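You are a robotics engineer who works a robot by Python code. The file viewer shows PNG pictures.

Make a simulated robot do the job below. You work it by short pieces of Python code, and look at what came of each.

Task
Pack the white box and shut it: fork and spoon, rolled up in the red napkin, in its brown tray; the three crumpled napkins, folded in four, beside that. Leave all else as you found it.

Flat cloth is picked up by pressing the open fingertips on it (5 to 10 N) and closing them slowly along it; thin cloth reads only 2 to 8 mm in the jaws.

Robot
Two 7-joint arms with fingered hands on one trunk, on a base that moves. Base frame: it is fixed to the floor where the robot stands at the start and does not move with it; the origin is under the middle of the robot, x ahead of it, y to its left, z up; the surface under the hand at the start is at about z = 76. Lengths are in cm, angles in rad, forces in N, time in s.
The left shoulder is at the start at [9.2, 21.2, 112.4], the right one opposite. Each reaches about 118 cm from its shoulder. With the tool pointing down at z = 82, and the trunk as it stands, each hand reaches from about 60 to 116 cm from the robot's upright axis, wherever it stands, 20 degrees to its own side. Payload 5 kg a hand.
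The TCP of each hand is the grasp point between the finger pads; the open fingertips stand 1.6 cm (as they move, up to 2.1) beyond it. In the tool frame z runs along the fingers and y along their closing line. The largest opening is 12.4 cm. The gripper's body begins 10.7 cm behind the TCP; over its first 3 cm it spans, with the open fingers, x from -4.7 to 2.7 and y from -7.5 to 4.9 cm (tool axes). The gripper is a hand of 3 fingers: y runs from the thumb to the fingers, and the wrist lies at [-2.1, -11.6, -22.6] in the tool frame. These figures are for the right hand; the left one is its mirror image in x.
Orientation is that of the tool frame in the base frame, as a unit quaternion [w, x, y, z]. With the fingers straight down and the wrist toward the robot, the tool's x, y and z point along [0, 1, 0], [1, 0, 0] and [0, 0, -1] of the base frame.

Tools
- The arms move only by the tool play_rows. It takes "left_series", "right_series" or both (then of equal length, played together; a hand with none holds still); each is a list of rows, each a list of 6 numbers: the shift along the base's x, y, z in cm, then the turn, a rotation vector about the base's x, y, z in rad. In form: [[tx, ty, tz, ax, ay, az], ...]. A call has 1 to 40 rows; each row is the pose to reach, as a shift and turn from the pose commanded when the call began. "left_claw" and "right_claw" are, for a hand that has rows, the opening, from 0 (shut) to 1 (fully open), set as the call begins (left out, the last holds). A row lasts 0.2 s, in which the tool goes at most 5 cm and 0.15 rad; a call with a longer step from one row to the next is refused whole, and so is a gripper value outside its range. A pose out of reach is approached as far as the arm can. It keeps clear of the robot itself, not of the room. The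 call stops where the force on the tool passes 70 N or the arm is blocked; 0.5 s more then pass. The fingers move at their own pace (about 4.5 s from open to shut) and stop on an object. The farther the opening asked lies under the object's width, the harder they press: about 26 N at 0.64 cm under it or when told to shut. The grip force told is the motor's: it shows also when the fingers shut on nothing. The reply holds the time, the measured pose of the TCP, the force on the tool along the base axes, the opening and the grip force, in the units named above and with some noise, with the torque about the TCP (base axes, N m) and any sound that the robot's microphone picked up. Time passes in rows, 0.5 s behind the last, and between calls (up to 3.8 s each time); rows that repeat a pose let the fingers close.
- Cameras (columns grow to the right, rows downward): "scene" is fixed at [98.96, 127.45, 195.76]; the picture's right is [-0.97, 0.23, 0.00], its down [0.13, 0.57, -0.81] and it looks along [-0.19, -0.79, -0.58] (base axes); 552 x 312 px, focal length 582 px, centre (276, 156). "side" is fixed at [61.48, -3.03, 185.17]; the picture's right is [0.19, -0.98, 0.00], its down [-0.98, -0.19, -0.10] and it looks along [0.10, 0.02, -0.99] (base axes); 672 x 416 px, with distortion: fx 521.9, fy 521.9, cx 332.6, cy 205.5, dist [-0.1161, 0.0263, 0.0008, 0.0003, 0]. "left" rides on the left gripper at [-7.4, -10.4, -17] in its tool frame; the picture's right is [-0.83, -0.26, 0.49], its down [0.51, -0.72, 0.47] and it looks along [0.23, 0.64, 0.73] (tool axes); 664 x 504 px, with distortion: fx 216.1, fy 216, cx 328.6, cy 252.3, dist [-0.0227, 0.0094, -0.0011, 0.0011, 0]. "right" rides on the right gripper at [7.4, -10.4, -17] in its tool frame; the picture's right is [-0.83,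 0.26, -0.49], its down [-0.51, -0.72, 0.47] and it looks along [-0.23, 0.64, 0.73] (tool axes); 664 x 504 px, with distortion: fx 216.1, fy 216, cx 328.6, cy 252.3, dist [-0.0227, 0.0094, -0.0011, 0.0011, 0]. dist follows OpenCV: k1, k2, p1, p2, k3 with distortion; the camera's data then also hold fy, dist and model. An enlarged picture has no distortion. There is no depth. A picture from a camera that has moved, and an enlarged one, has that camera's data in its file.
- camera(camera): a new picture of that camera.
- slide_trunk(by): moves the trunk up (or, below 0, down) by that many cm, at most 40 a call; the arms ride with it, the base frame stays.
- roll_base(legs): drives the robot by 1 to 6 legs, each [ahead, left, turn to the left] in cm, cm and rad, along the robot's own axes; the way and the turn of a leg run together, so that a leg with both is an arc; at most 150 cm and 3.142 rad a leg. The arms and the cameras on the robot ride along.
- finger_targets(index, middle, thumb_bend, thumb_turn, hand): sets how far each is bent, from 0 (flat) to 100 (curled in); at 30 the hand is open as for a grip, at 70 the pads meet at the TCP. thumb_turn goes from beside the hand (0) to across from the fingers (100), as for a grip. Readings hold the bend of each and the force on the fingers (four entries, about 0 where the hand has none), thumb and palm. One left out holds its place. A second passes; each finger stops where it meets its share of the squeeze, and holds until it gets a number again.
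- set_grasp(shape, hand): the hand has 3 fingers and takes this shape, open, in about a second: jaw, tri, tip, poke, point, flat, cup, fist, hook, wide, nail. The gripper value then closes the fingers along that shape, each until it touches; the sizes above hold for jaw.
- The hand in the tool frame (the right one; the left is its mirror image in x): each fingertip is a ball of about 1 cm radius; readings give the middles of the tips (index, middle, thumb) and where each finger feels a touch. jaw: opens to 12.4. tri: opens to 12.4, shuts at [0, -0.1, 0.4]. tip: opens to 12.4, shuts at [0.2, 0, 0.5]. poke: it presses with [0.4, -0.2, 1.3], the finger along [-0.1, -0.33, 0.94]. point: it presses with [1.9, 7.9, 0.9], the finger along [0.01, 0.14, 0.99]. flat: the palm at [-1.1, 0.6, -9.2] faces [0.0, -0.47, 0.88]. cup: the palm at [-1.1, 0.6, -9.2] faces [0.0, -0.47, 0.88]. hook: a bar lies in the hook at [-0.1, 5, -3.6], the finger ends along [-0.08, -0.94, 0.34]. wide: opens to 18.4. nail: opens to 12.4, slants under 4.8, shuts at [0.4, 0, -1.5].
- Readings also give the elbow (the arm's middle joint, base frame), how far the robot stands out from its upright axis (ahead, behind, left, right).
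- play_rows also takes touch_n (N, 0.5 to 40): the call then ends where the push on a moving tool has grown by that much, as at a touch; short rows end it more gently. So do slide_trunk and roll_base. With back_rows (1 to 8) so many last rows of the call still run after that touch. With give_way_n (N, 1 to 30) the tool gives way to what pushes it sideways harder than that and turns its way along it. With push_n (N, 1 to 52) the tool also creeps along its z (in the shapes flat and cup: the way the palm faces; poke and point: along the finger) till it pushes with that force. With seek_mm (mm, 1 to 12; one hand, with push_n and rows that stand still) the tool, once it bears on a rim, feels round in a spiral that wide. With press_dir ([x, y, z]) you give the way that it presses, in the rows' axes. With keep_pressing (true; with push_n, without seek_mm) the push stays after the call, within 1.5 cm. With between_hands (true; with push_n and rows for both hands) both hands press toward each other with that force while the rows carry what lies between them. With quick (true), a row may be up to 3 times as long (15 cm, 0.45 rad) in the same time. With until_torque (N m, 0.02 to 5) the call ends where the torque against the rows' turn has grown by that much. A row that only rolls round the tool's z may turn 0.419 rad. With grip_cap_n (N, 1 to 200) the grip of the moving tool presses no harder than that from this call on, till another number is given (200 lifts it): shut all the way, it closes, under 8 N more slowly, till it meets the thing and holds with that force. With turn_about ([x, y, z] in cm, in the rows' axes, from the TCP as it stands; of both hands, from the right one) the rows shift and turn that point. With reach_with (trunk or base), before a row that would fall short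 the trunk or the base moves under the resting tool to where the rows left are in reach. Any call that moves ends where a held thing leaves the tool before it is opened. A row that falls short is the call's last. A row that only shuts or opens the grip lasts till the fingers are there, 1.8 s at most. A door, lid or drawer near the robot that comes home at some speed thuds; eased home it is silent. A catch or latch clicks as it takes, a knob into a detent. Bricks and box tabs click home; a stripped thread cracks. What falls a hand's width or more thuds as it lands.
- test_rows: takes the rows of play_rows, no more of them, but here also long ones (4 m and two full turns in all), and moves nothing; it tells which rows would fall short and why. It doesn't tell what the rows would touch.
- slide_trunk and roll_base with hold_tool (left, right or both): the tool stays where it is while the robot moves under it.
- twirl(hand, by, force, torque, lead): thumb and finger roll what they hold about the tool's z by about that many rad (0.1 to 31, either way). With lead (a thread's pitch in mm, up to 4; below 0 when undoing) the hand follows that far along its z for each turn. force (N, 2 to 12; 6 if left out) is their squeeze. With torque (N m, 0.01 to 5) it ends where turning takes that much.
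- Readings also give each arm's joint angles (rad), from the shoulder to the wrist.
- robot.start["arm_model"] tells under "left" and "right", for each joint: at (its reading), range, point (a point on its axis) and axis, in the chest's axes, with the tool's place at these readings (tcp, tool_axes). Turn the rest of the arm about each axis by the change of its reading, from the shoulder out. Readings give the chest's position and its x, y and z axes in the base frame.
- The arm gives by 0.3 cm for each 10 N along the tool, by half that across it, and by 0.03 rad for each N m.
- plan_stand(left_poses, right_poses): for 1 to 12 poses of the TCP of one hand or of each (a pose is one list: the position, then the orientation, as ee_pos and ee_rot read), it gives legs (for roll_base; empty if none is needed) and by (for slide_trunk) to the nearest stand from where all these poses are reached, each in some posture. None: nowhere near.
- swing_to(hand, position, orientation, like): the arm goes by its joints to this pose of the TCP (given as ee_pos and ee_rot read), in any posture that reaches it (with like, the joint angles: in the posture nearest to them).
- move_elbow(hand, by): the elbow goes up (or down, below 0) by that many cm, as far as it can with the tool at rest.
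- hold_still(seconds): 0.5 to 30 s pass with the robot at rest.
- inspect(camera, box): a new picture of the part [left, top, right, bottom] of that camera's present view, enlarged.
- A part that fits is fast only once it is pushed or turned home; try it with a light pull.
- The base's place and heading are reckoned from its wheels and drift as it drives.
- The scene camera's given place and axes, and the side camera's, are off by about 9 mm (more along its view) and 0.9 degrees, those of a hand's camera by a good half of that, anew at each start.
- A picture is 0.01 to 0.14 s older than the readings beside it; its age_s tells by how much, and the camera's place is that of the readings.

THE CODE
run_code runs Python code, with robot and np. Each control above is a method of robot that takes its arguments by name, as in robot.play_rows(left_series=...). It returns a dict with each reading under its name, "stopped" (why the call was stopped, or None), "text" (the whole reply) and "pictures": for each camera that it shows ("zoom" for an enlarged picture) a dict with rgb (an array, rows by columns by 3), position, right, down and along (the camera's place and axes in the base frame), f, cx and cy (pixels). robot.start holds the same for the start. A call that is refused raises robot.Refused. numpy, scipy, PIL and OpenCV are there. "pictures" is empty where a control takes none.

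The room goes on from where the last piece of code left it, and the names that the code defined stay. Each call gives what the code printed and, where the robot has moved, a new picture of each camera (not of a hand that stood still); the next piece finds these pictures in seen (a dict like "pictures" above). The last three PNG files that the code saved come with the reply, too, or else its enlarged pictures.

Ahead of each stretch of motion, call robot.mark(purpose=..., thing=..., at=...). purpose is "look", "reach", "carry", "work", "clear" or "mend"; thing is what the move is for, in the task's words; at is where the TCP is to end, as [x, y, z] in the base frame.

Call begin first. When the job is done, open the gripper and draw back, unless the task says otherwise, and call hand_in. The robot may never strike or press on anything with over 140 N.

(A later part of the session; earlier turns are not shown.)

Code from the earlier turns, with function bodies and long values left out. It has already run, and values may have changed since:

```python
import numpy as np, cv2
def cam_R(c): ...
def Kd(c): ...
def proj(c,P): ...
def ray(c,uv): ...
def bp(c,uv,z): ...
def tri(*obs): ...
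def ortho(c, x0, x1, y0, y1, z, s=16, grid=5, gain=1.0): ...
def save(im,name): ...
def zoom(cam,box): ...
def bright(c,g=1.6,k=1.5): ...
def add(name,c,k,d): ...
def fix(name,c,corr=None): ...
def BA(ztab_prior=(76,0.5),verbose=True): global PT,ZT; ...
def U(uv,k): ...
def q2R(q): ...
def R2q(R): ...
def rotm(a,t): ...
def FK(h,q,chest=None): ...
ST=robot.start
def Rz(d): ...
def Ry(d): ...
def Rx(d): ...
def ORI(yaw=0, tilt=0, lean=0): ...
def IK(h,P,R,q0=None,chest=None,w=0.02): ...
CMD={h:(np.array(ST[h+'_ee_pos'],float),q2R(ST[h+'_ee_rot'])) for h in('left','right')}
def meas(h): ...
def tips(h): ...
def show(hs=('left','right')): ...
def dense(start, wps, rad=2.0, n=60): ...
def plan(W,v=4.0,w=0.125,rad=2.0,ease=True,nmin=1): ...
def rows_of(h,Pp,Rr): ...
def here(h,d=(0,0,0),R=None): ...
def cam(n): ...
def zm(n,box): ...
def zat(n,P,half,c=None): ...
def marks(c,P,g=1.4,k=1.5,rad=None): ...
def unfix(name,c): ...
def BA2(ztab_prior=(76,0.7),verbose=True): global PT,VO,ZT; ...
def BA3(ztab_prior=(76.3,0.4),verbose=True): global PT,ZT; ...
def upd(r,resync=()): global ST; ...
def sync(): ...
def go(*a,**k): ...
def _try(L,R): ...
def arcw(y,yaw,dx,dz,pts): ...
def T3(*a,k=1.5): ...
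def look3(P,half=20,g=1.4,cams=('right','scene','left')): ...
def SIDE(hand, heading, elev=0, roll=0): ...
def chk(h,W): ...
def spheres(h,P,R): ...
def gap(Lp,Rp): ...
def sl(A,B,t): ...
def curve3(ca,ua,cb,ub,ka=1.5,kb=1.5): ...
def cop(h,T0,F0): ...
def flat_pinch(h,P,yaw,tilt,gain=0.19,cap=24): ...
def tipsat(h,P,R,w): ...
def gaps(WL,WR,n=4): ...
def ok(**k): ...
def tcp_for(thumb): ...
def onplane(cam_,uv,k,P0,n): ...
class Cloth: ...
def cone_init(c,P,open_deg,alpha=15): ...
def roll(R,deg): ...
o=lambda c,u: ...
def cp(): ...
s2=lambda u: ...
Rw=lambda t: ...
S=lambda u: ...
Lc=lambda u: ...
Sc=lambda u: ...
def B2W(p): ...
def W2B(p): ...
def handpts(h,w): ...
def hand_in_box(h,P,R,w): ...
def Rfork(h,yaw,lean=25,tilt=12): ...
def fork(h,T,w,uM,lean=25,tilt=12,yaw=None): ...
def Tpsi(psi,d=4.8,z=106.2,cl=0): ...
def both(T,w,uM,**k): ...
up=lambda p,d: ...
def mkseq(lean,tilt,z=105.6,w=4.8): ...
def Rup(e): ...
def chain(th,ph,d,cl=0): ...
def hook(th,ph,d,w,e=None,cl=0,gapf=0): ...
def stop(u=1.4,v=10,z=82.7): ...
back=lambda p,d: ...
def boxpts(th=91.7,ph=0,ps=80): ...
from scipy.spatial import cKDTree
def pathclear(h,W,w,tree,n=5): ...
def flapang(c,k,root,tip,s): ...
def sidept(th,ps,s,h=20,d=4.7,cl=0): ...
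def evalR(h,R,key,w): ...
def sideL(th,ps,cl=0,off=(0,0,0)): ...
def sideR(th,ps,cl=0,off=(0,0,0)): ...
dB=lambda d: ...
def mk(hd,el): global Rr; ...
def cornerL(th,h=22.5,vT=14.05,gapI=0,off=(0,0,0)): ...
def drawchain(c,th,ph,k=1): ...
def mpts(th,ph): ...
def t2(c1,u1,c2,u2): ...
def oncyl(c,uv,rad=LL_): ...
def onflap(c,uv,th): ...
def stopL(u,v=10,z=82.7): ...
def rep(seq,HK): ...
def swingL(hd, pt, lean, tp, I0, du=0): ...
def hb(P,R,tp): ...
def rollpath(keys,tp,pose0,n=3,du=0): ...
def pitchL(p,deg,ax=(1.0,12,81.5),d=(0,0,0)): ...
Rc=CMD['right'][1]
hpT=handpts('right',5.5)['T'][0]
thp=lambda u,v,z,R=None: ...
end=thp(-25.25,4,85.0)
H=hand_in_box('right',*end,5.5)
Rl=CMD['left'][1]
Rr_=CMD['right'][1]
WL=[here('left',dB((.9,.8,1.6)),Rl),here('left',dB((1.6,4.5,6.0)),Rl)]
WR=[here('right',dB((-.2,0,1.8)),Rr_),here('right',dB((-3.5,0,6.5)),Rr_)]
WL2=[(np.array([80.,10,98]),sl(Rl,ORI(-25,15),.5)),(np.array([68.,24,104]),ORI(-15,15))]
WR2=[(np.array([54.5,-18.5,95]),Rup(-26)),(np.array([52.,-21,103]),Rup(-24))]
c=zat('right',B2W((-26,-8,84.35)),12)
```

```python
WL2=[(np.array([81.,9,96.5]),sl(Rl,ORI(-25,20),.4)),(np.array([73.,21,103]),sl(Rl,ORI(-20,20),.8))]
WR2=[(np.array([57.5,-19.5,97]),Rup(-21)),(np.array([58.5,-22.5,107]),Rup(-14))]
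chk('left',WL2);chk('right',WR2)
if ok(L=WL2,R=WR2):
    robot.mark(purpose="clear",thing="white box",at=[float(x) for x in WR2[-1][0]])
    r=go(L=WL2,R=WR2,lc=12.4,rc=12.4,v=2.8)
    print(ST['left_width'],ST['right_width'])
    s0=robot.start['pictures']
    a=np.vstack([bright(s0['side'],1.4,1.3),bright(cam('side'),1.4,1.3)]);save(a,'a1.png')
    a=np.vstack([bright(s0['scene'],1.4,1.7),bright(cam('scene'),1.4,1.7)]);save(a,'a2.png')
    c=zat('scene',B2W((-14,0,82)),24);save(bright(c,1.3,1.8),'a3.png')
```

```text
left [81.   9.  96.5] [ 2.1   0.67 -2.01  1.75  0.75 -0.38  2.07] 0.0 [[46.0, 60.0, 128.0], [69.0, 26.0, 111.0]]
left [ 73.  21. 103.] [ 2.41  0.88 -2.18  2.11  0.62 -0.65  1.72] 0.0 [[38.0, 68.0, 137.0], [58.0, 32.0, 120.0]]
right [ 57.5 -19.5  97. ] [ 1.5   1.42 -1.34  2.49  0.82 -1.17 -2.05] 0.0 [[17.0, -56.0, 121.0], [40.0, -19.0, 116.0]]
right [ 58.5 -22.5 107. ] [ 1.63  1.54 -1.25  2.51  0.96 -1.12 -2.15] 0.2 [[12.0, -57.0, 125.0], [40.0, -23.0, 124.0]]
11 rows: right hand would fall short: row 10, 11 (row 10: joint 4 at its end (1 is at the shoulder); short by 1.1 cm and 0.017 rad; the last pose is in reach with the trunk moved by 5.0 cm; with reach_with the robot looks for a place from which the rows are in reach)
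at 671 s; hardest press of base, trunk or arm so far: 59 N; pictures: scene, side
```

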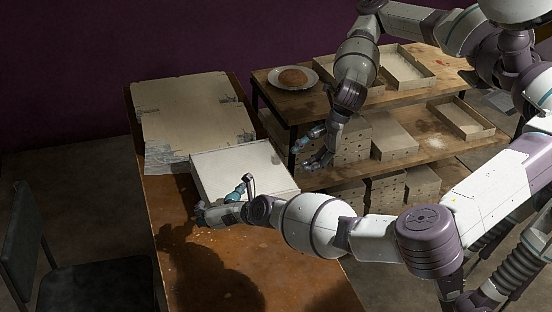

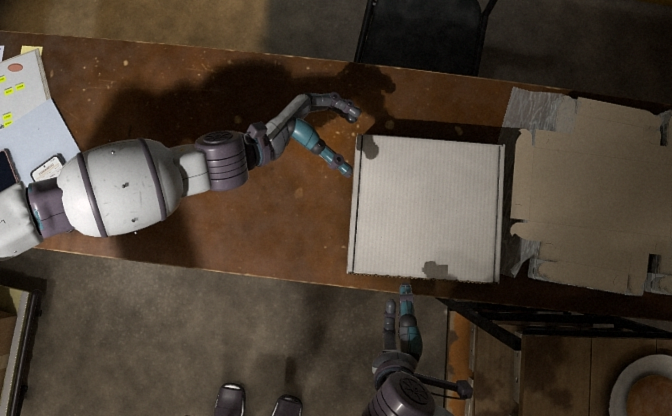

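```python
WR2=[(np.array([58.,-20,97]),Rup(-24)),(np.array([59.5,-24,107]),Rup(-20))]
chk('right',WR2)
if ok(L=WL2,R=WR2):
    robot.mark(purpose="clear",thing="white box",at=[float(x) for x in WR2[-1][0]])
    r=go(L=WL2,R=WR2,lc=12.4,rc=12.4,v=2.8)
    print(ST['left_width'],ST['right_width'])
    s0=robot.start['pictures']
    a=np.vstack([bright(s0['side'],1.4,1.3),bright(cam('side'),1.4,1.3)]);save(a,'a1.png')
    a=np.vstack([bright(s0['scene'],1.4,1.7),bright(cam('scene'),1.4,1.7)]);save(a,'a2.png')
    c=zat('scene',B2W((-14,0,82)),24);save(bright(c,1.3,1.8),'a3.png')
```

```text
right [ 58. -20.  97.] [ 1.52  1.41 -1.32  2.46  0.91 -1.2  -2.1 ] 0.0 [[17.0, -56.0, 122.0], [42.0, -20.0, 117.0]]
right [ 59.5 -24.  107. ] [ 1.65  1.52 -1.21  2.45  1.12 -1.2  -2.25] 0.0 [[13.0, -57.0, 125.0], [42.0, -24.0, 126.0]]
11 rows: every row is in reach
t 674.1 stopped None
left P [72.88, 20.92, 103.1] cmd [ 73.  21. 103.] rerr [0.004 0.003 0.007] F [0.0, -0.1, 0.0] w 11.78 g 0.1 ff [0.0, 0.1, 0.0, 0.0, 0.0, 0.0] el [37.79, 67.81, 136.7]
right P [59.48, -24.08, 107.06] cmd [ 59.5 -24.  107. ] rerr [ 0.004 -0.     0.004] F [0.6, -0.4, -0.2] w 11.71 g 0.0 ff [0.1, 0.0, 0.0, 0.0, 0.0, 0.0] el [12.61, -56.99, 124.99]
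  > left joints allow a turn about the tool's z of: [6.283, -1.92]
  > right joints allow a turn about the tool's z of: [1.571, -0.349]
  > hardest press of base, trunk or arm so far: 59 N
  > stops so far: 1
11.78 11.71
at 676 s; hardest press of base, trunk or arm so far: 59 N; pictures: scene, right, left, side, a1.png, a2.png, a3.png
```

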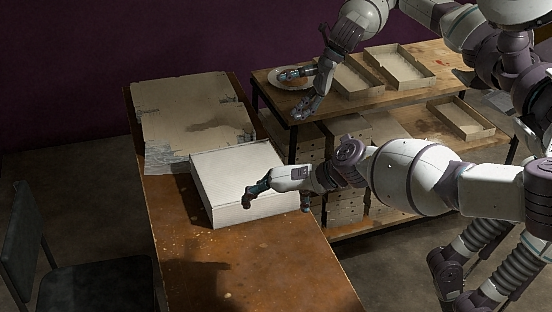

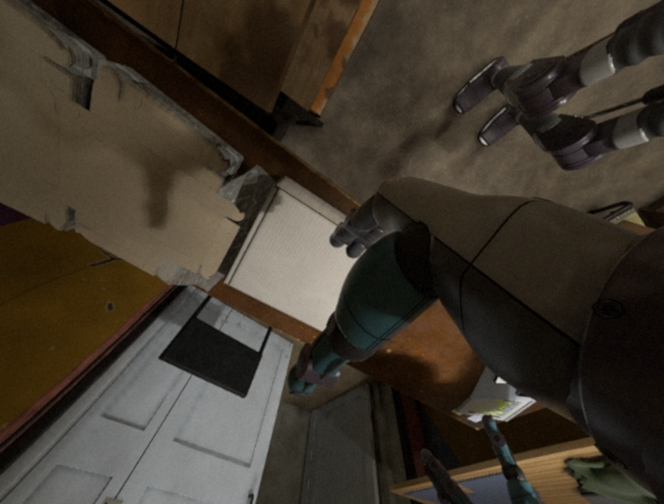

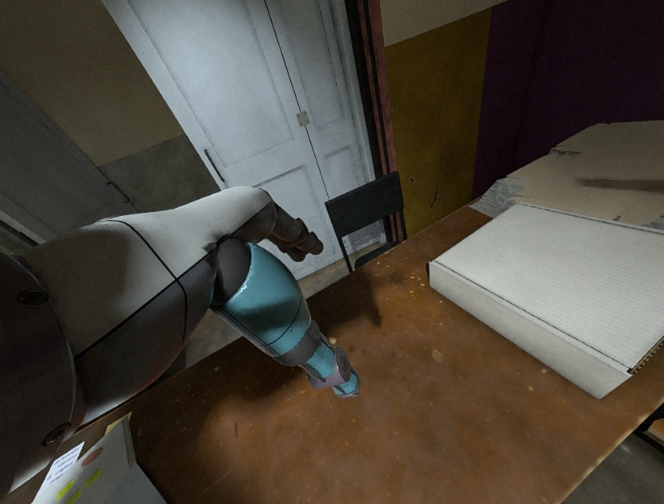

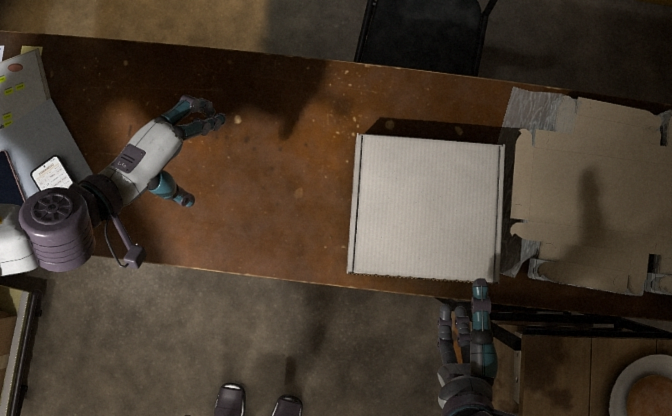

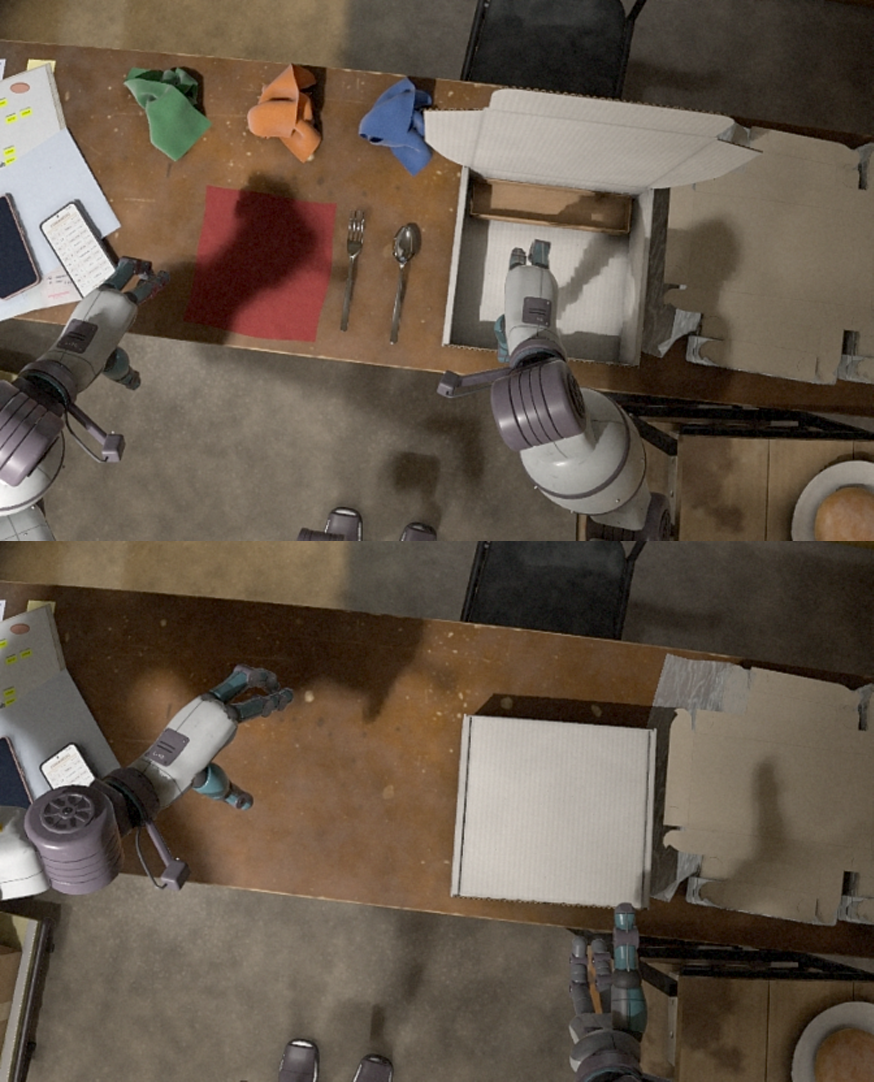

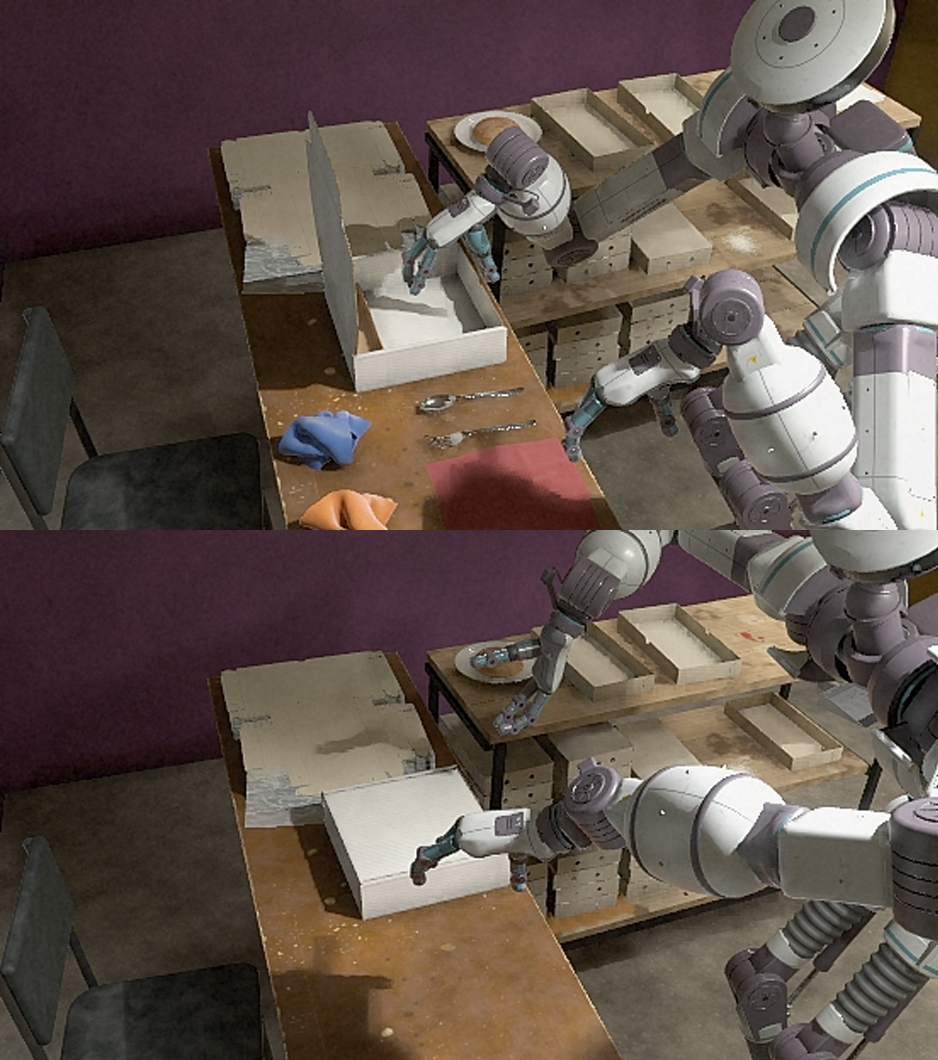

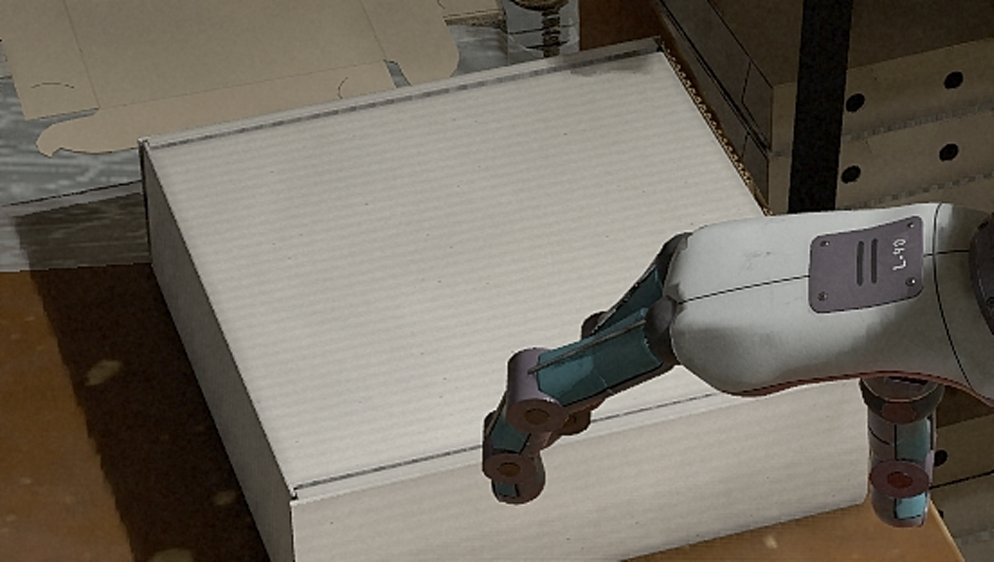

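```python
c0=zat('scene',B2W((-25,-10,84.35)),7)
r=upd(robot.hold_still(seconds=5))
c1=zat('scene',B2W((-25,-10,84.35)),7)
save(np.vstack([bright(c0,1.3,1.3),bright(c1,1.3,1.3)]),'a1.png')
c=zat('left',B2W((-14,6,82)),22);save(bright(c,1.4,1.4),'a2.png')
s0=robot.start['pictures']['side'];s1=cam('side')
print(bp(s0,U([(445,345)],1.3),84.35).round(1),bp(s1,U([(452,895-541)],1.3),84.35).round(1))
print(ST['left_width'],ST['right_width'])
```

```text
[[60.8 -5.  84.4]] [[59.5 -6.5 84.4]]
11.78 11.71
at 685 s; hardest press of base, trunk or arm so far: 59 N; pictures: scene, side, a1.png, a2.png
```

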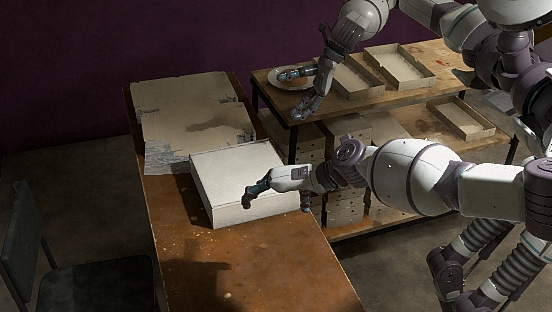

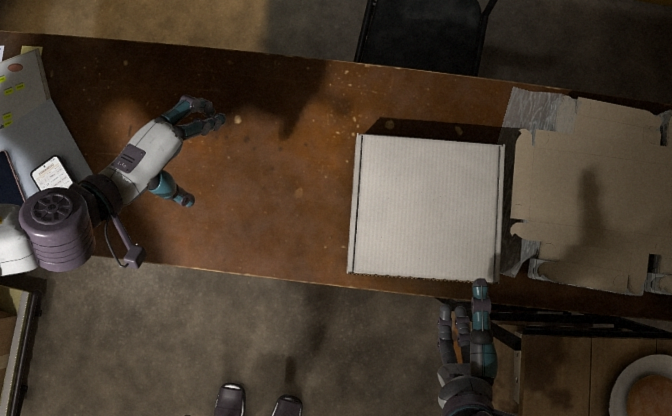

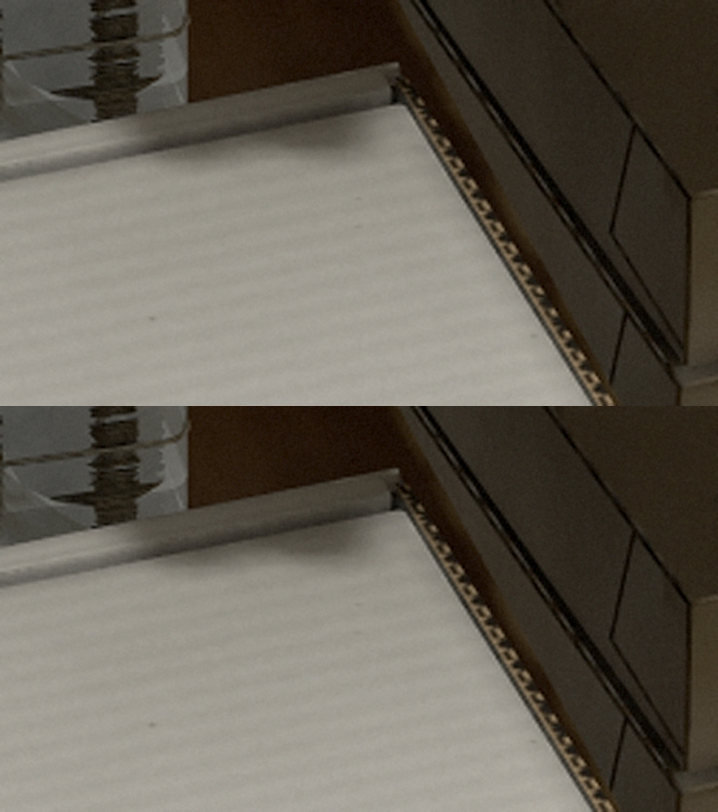

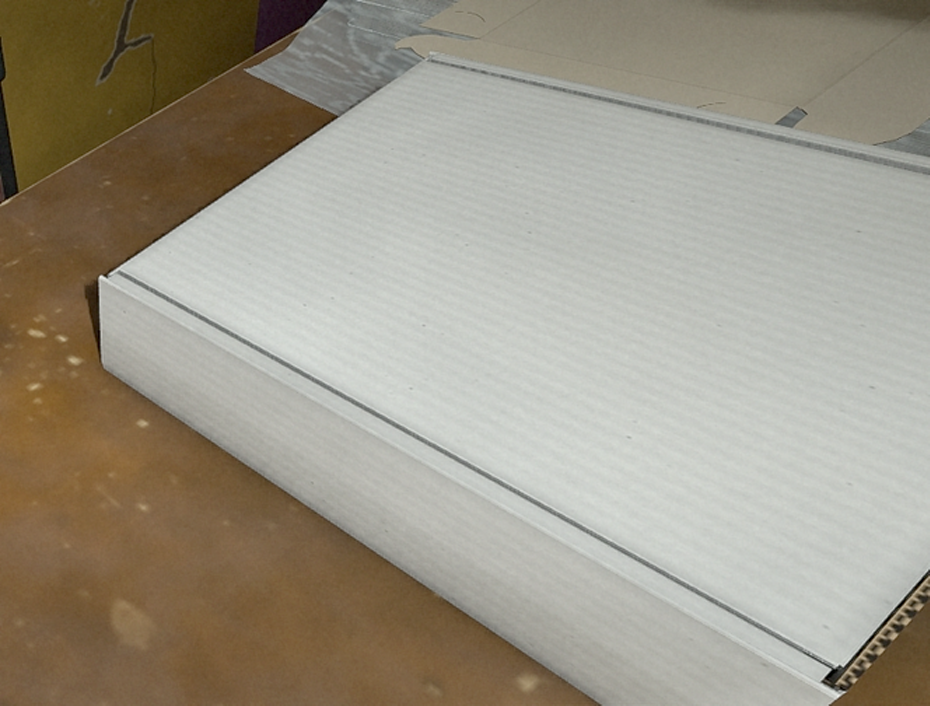

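Request:
hand_in()

```text
Handed in.
```

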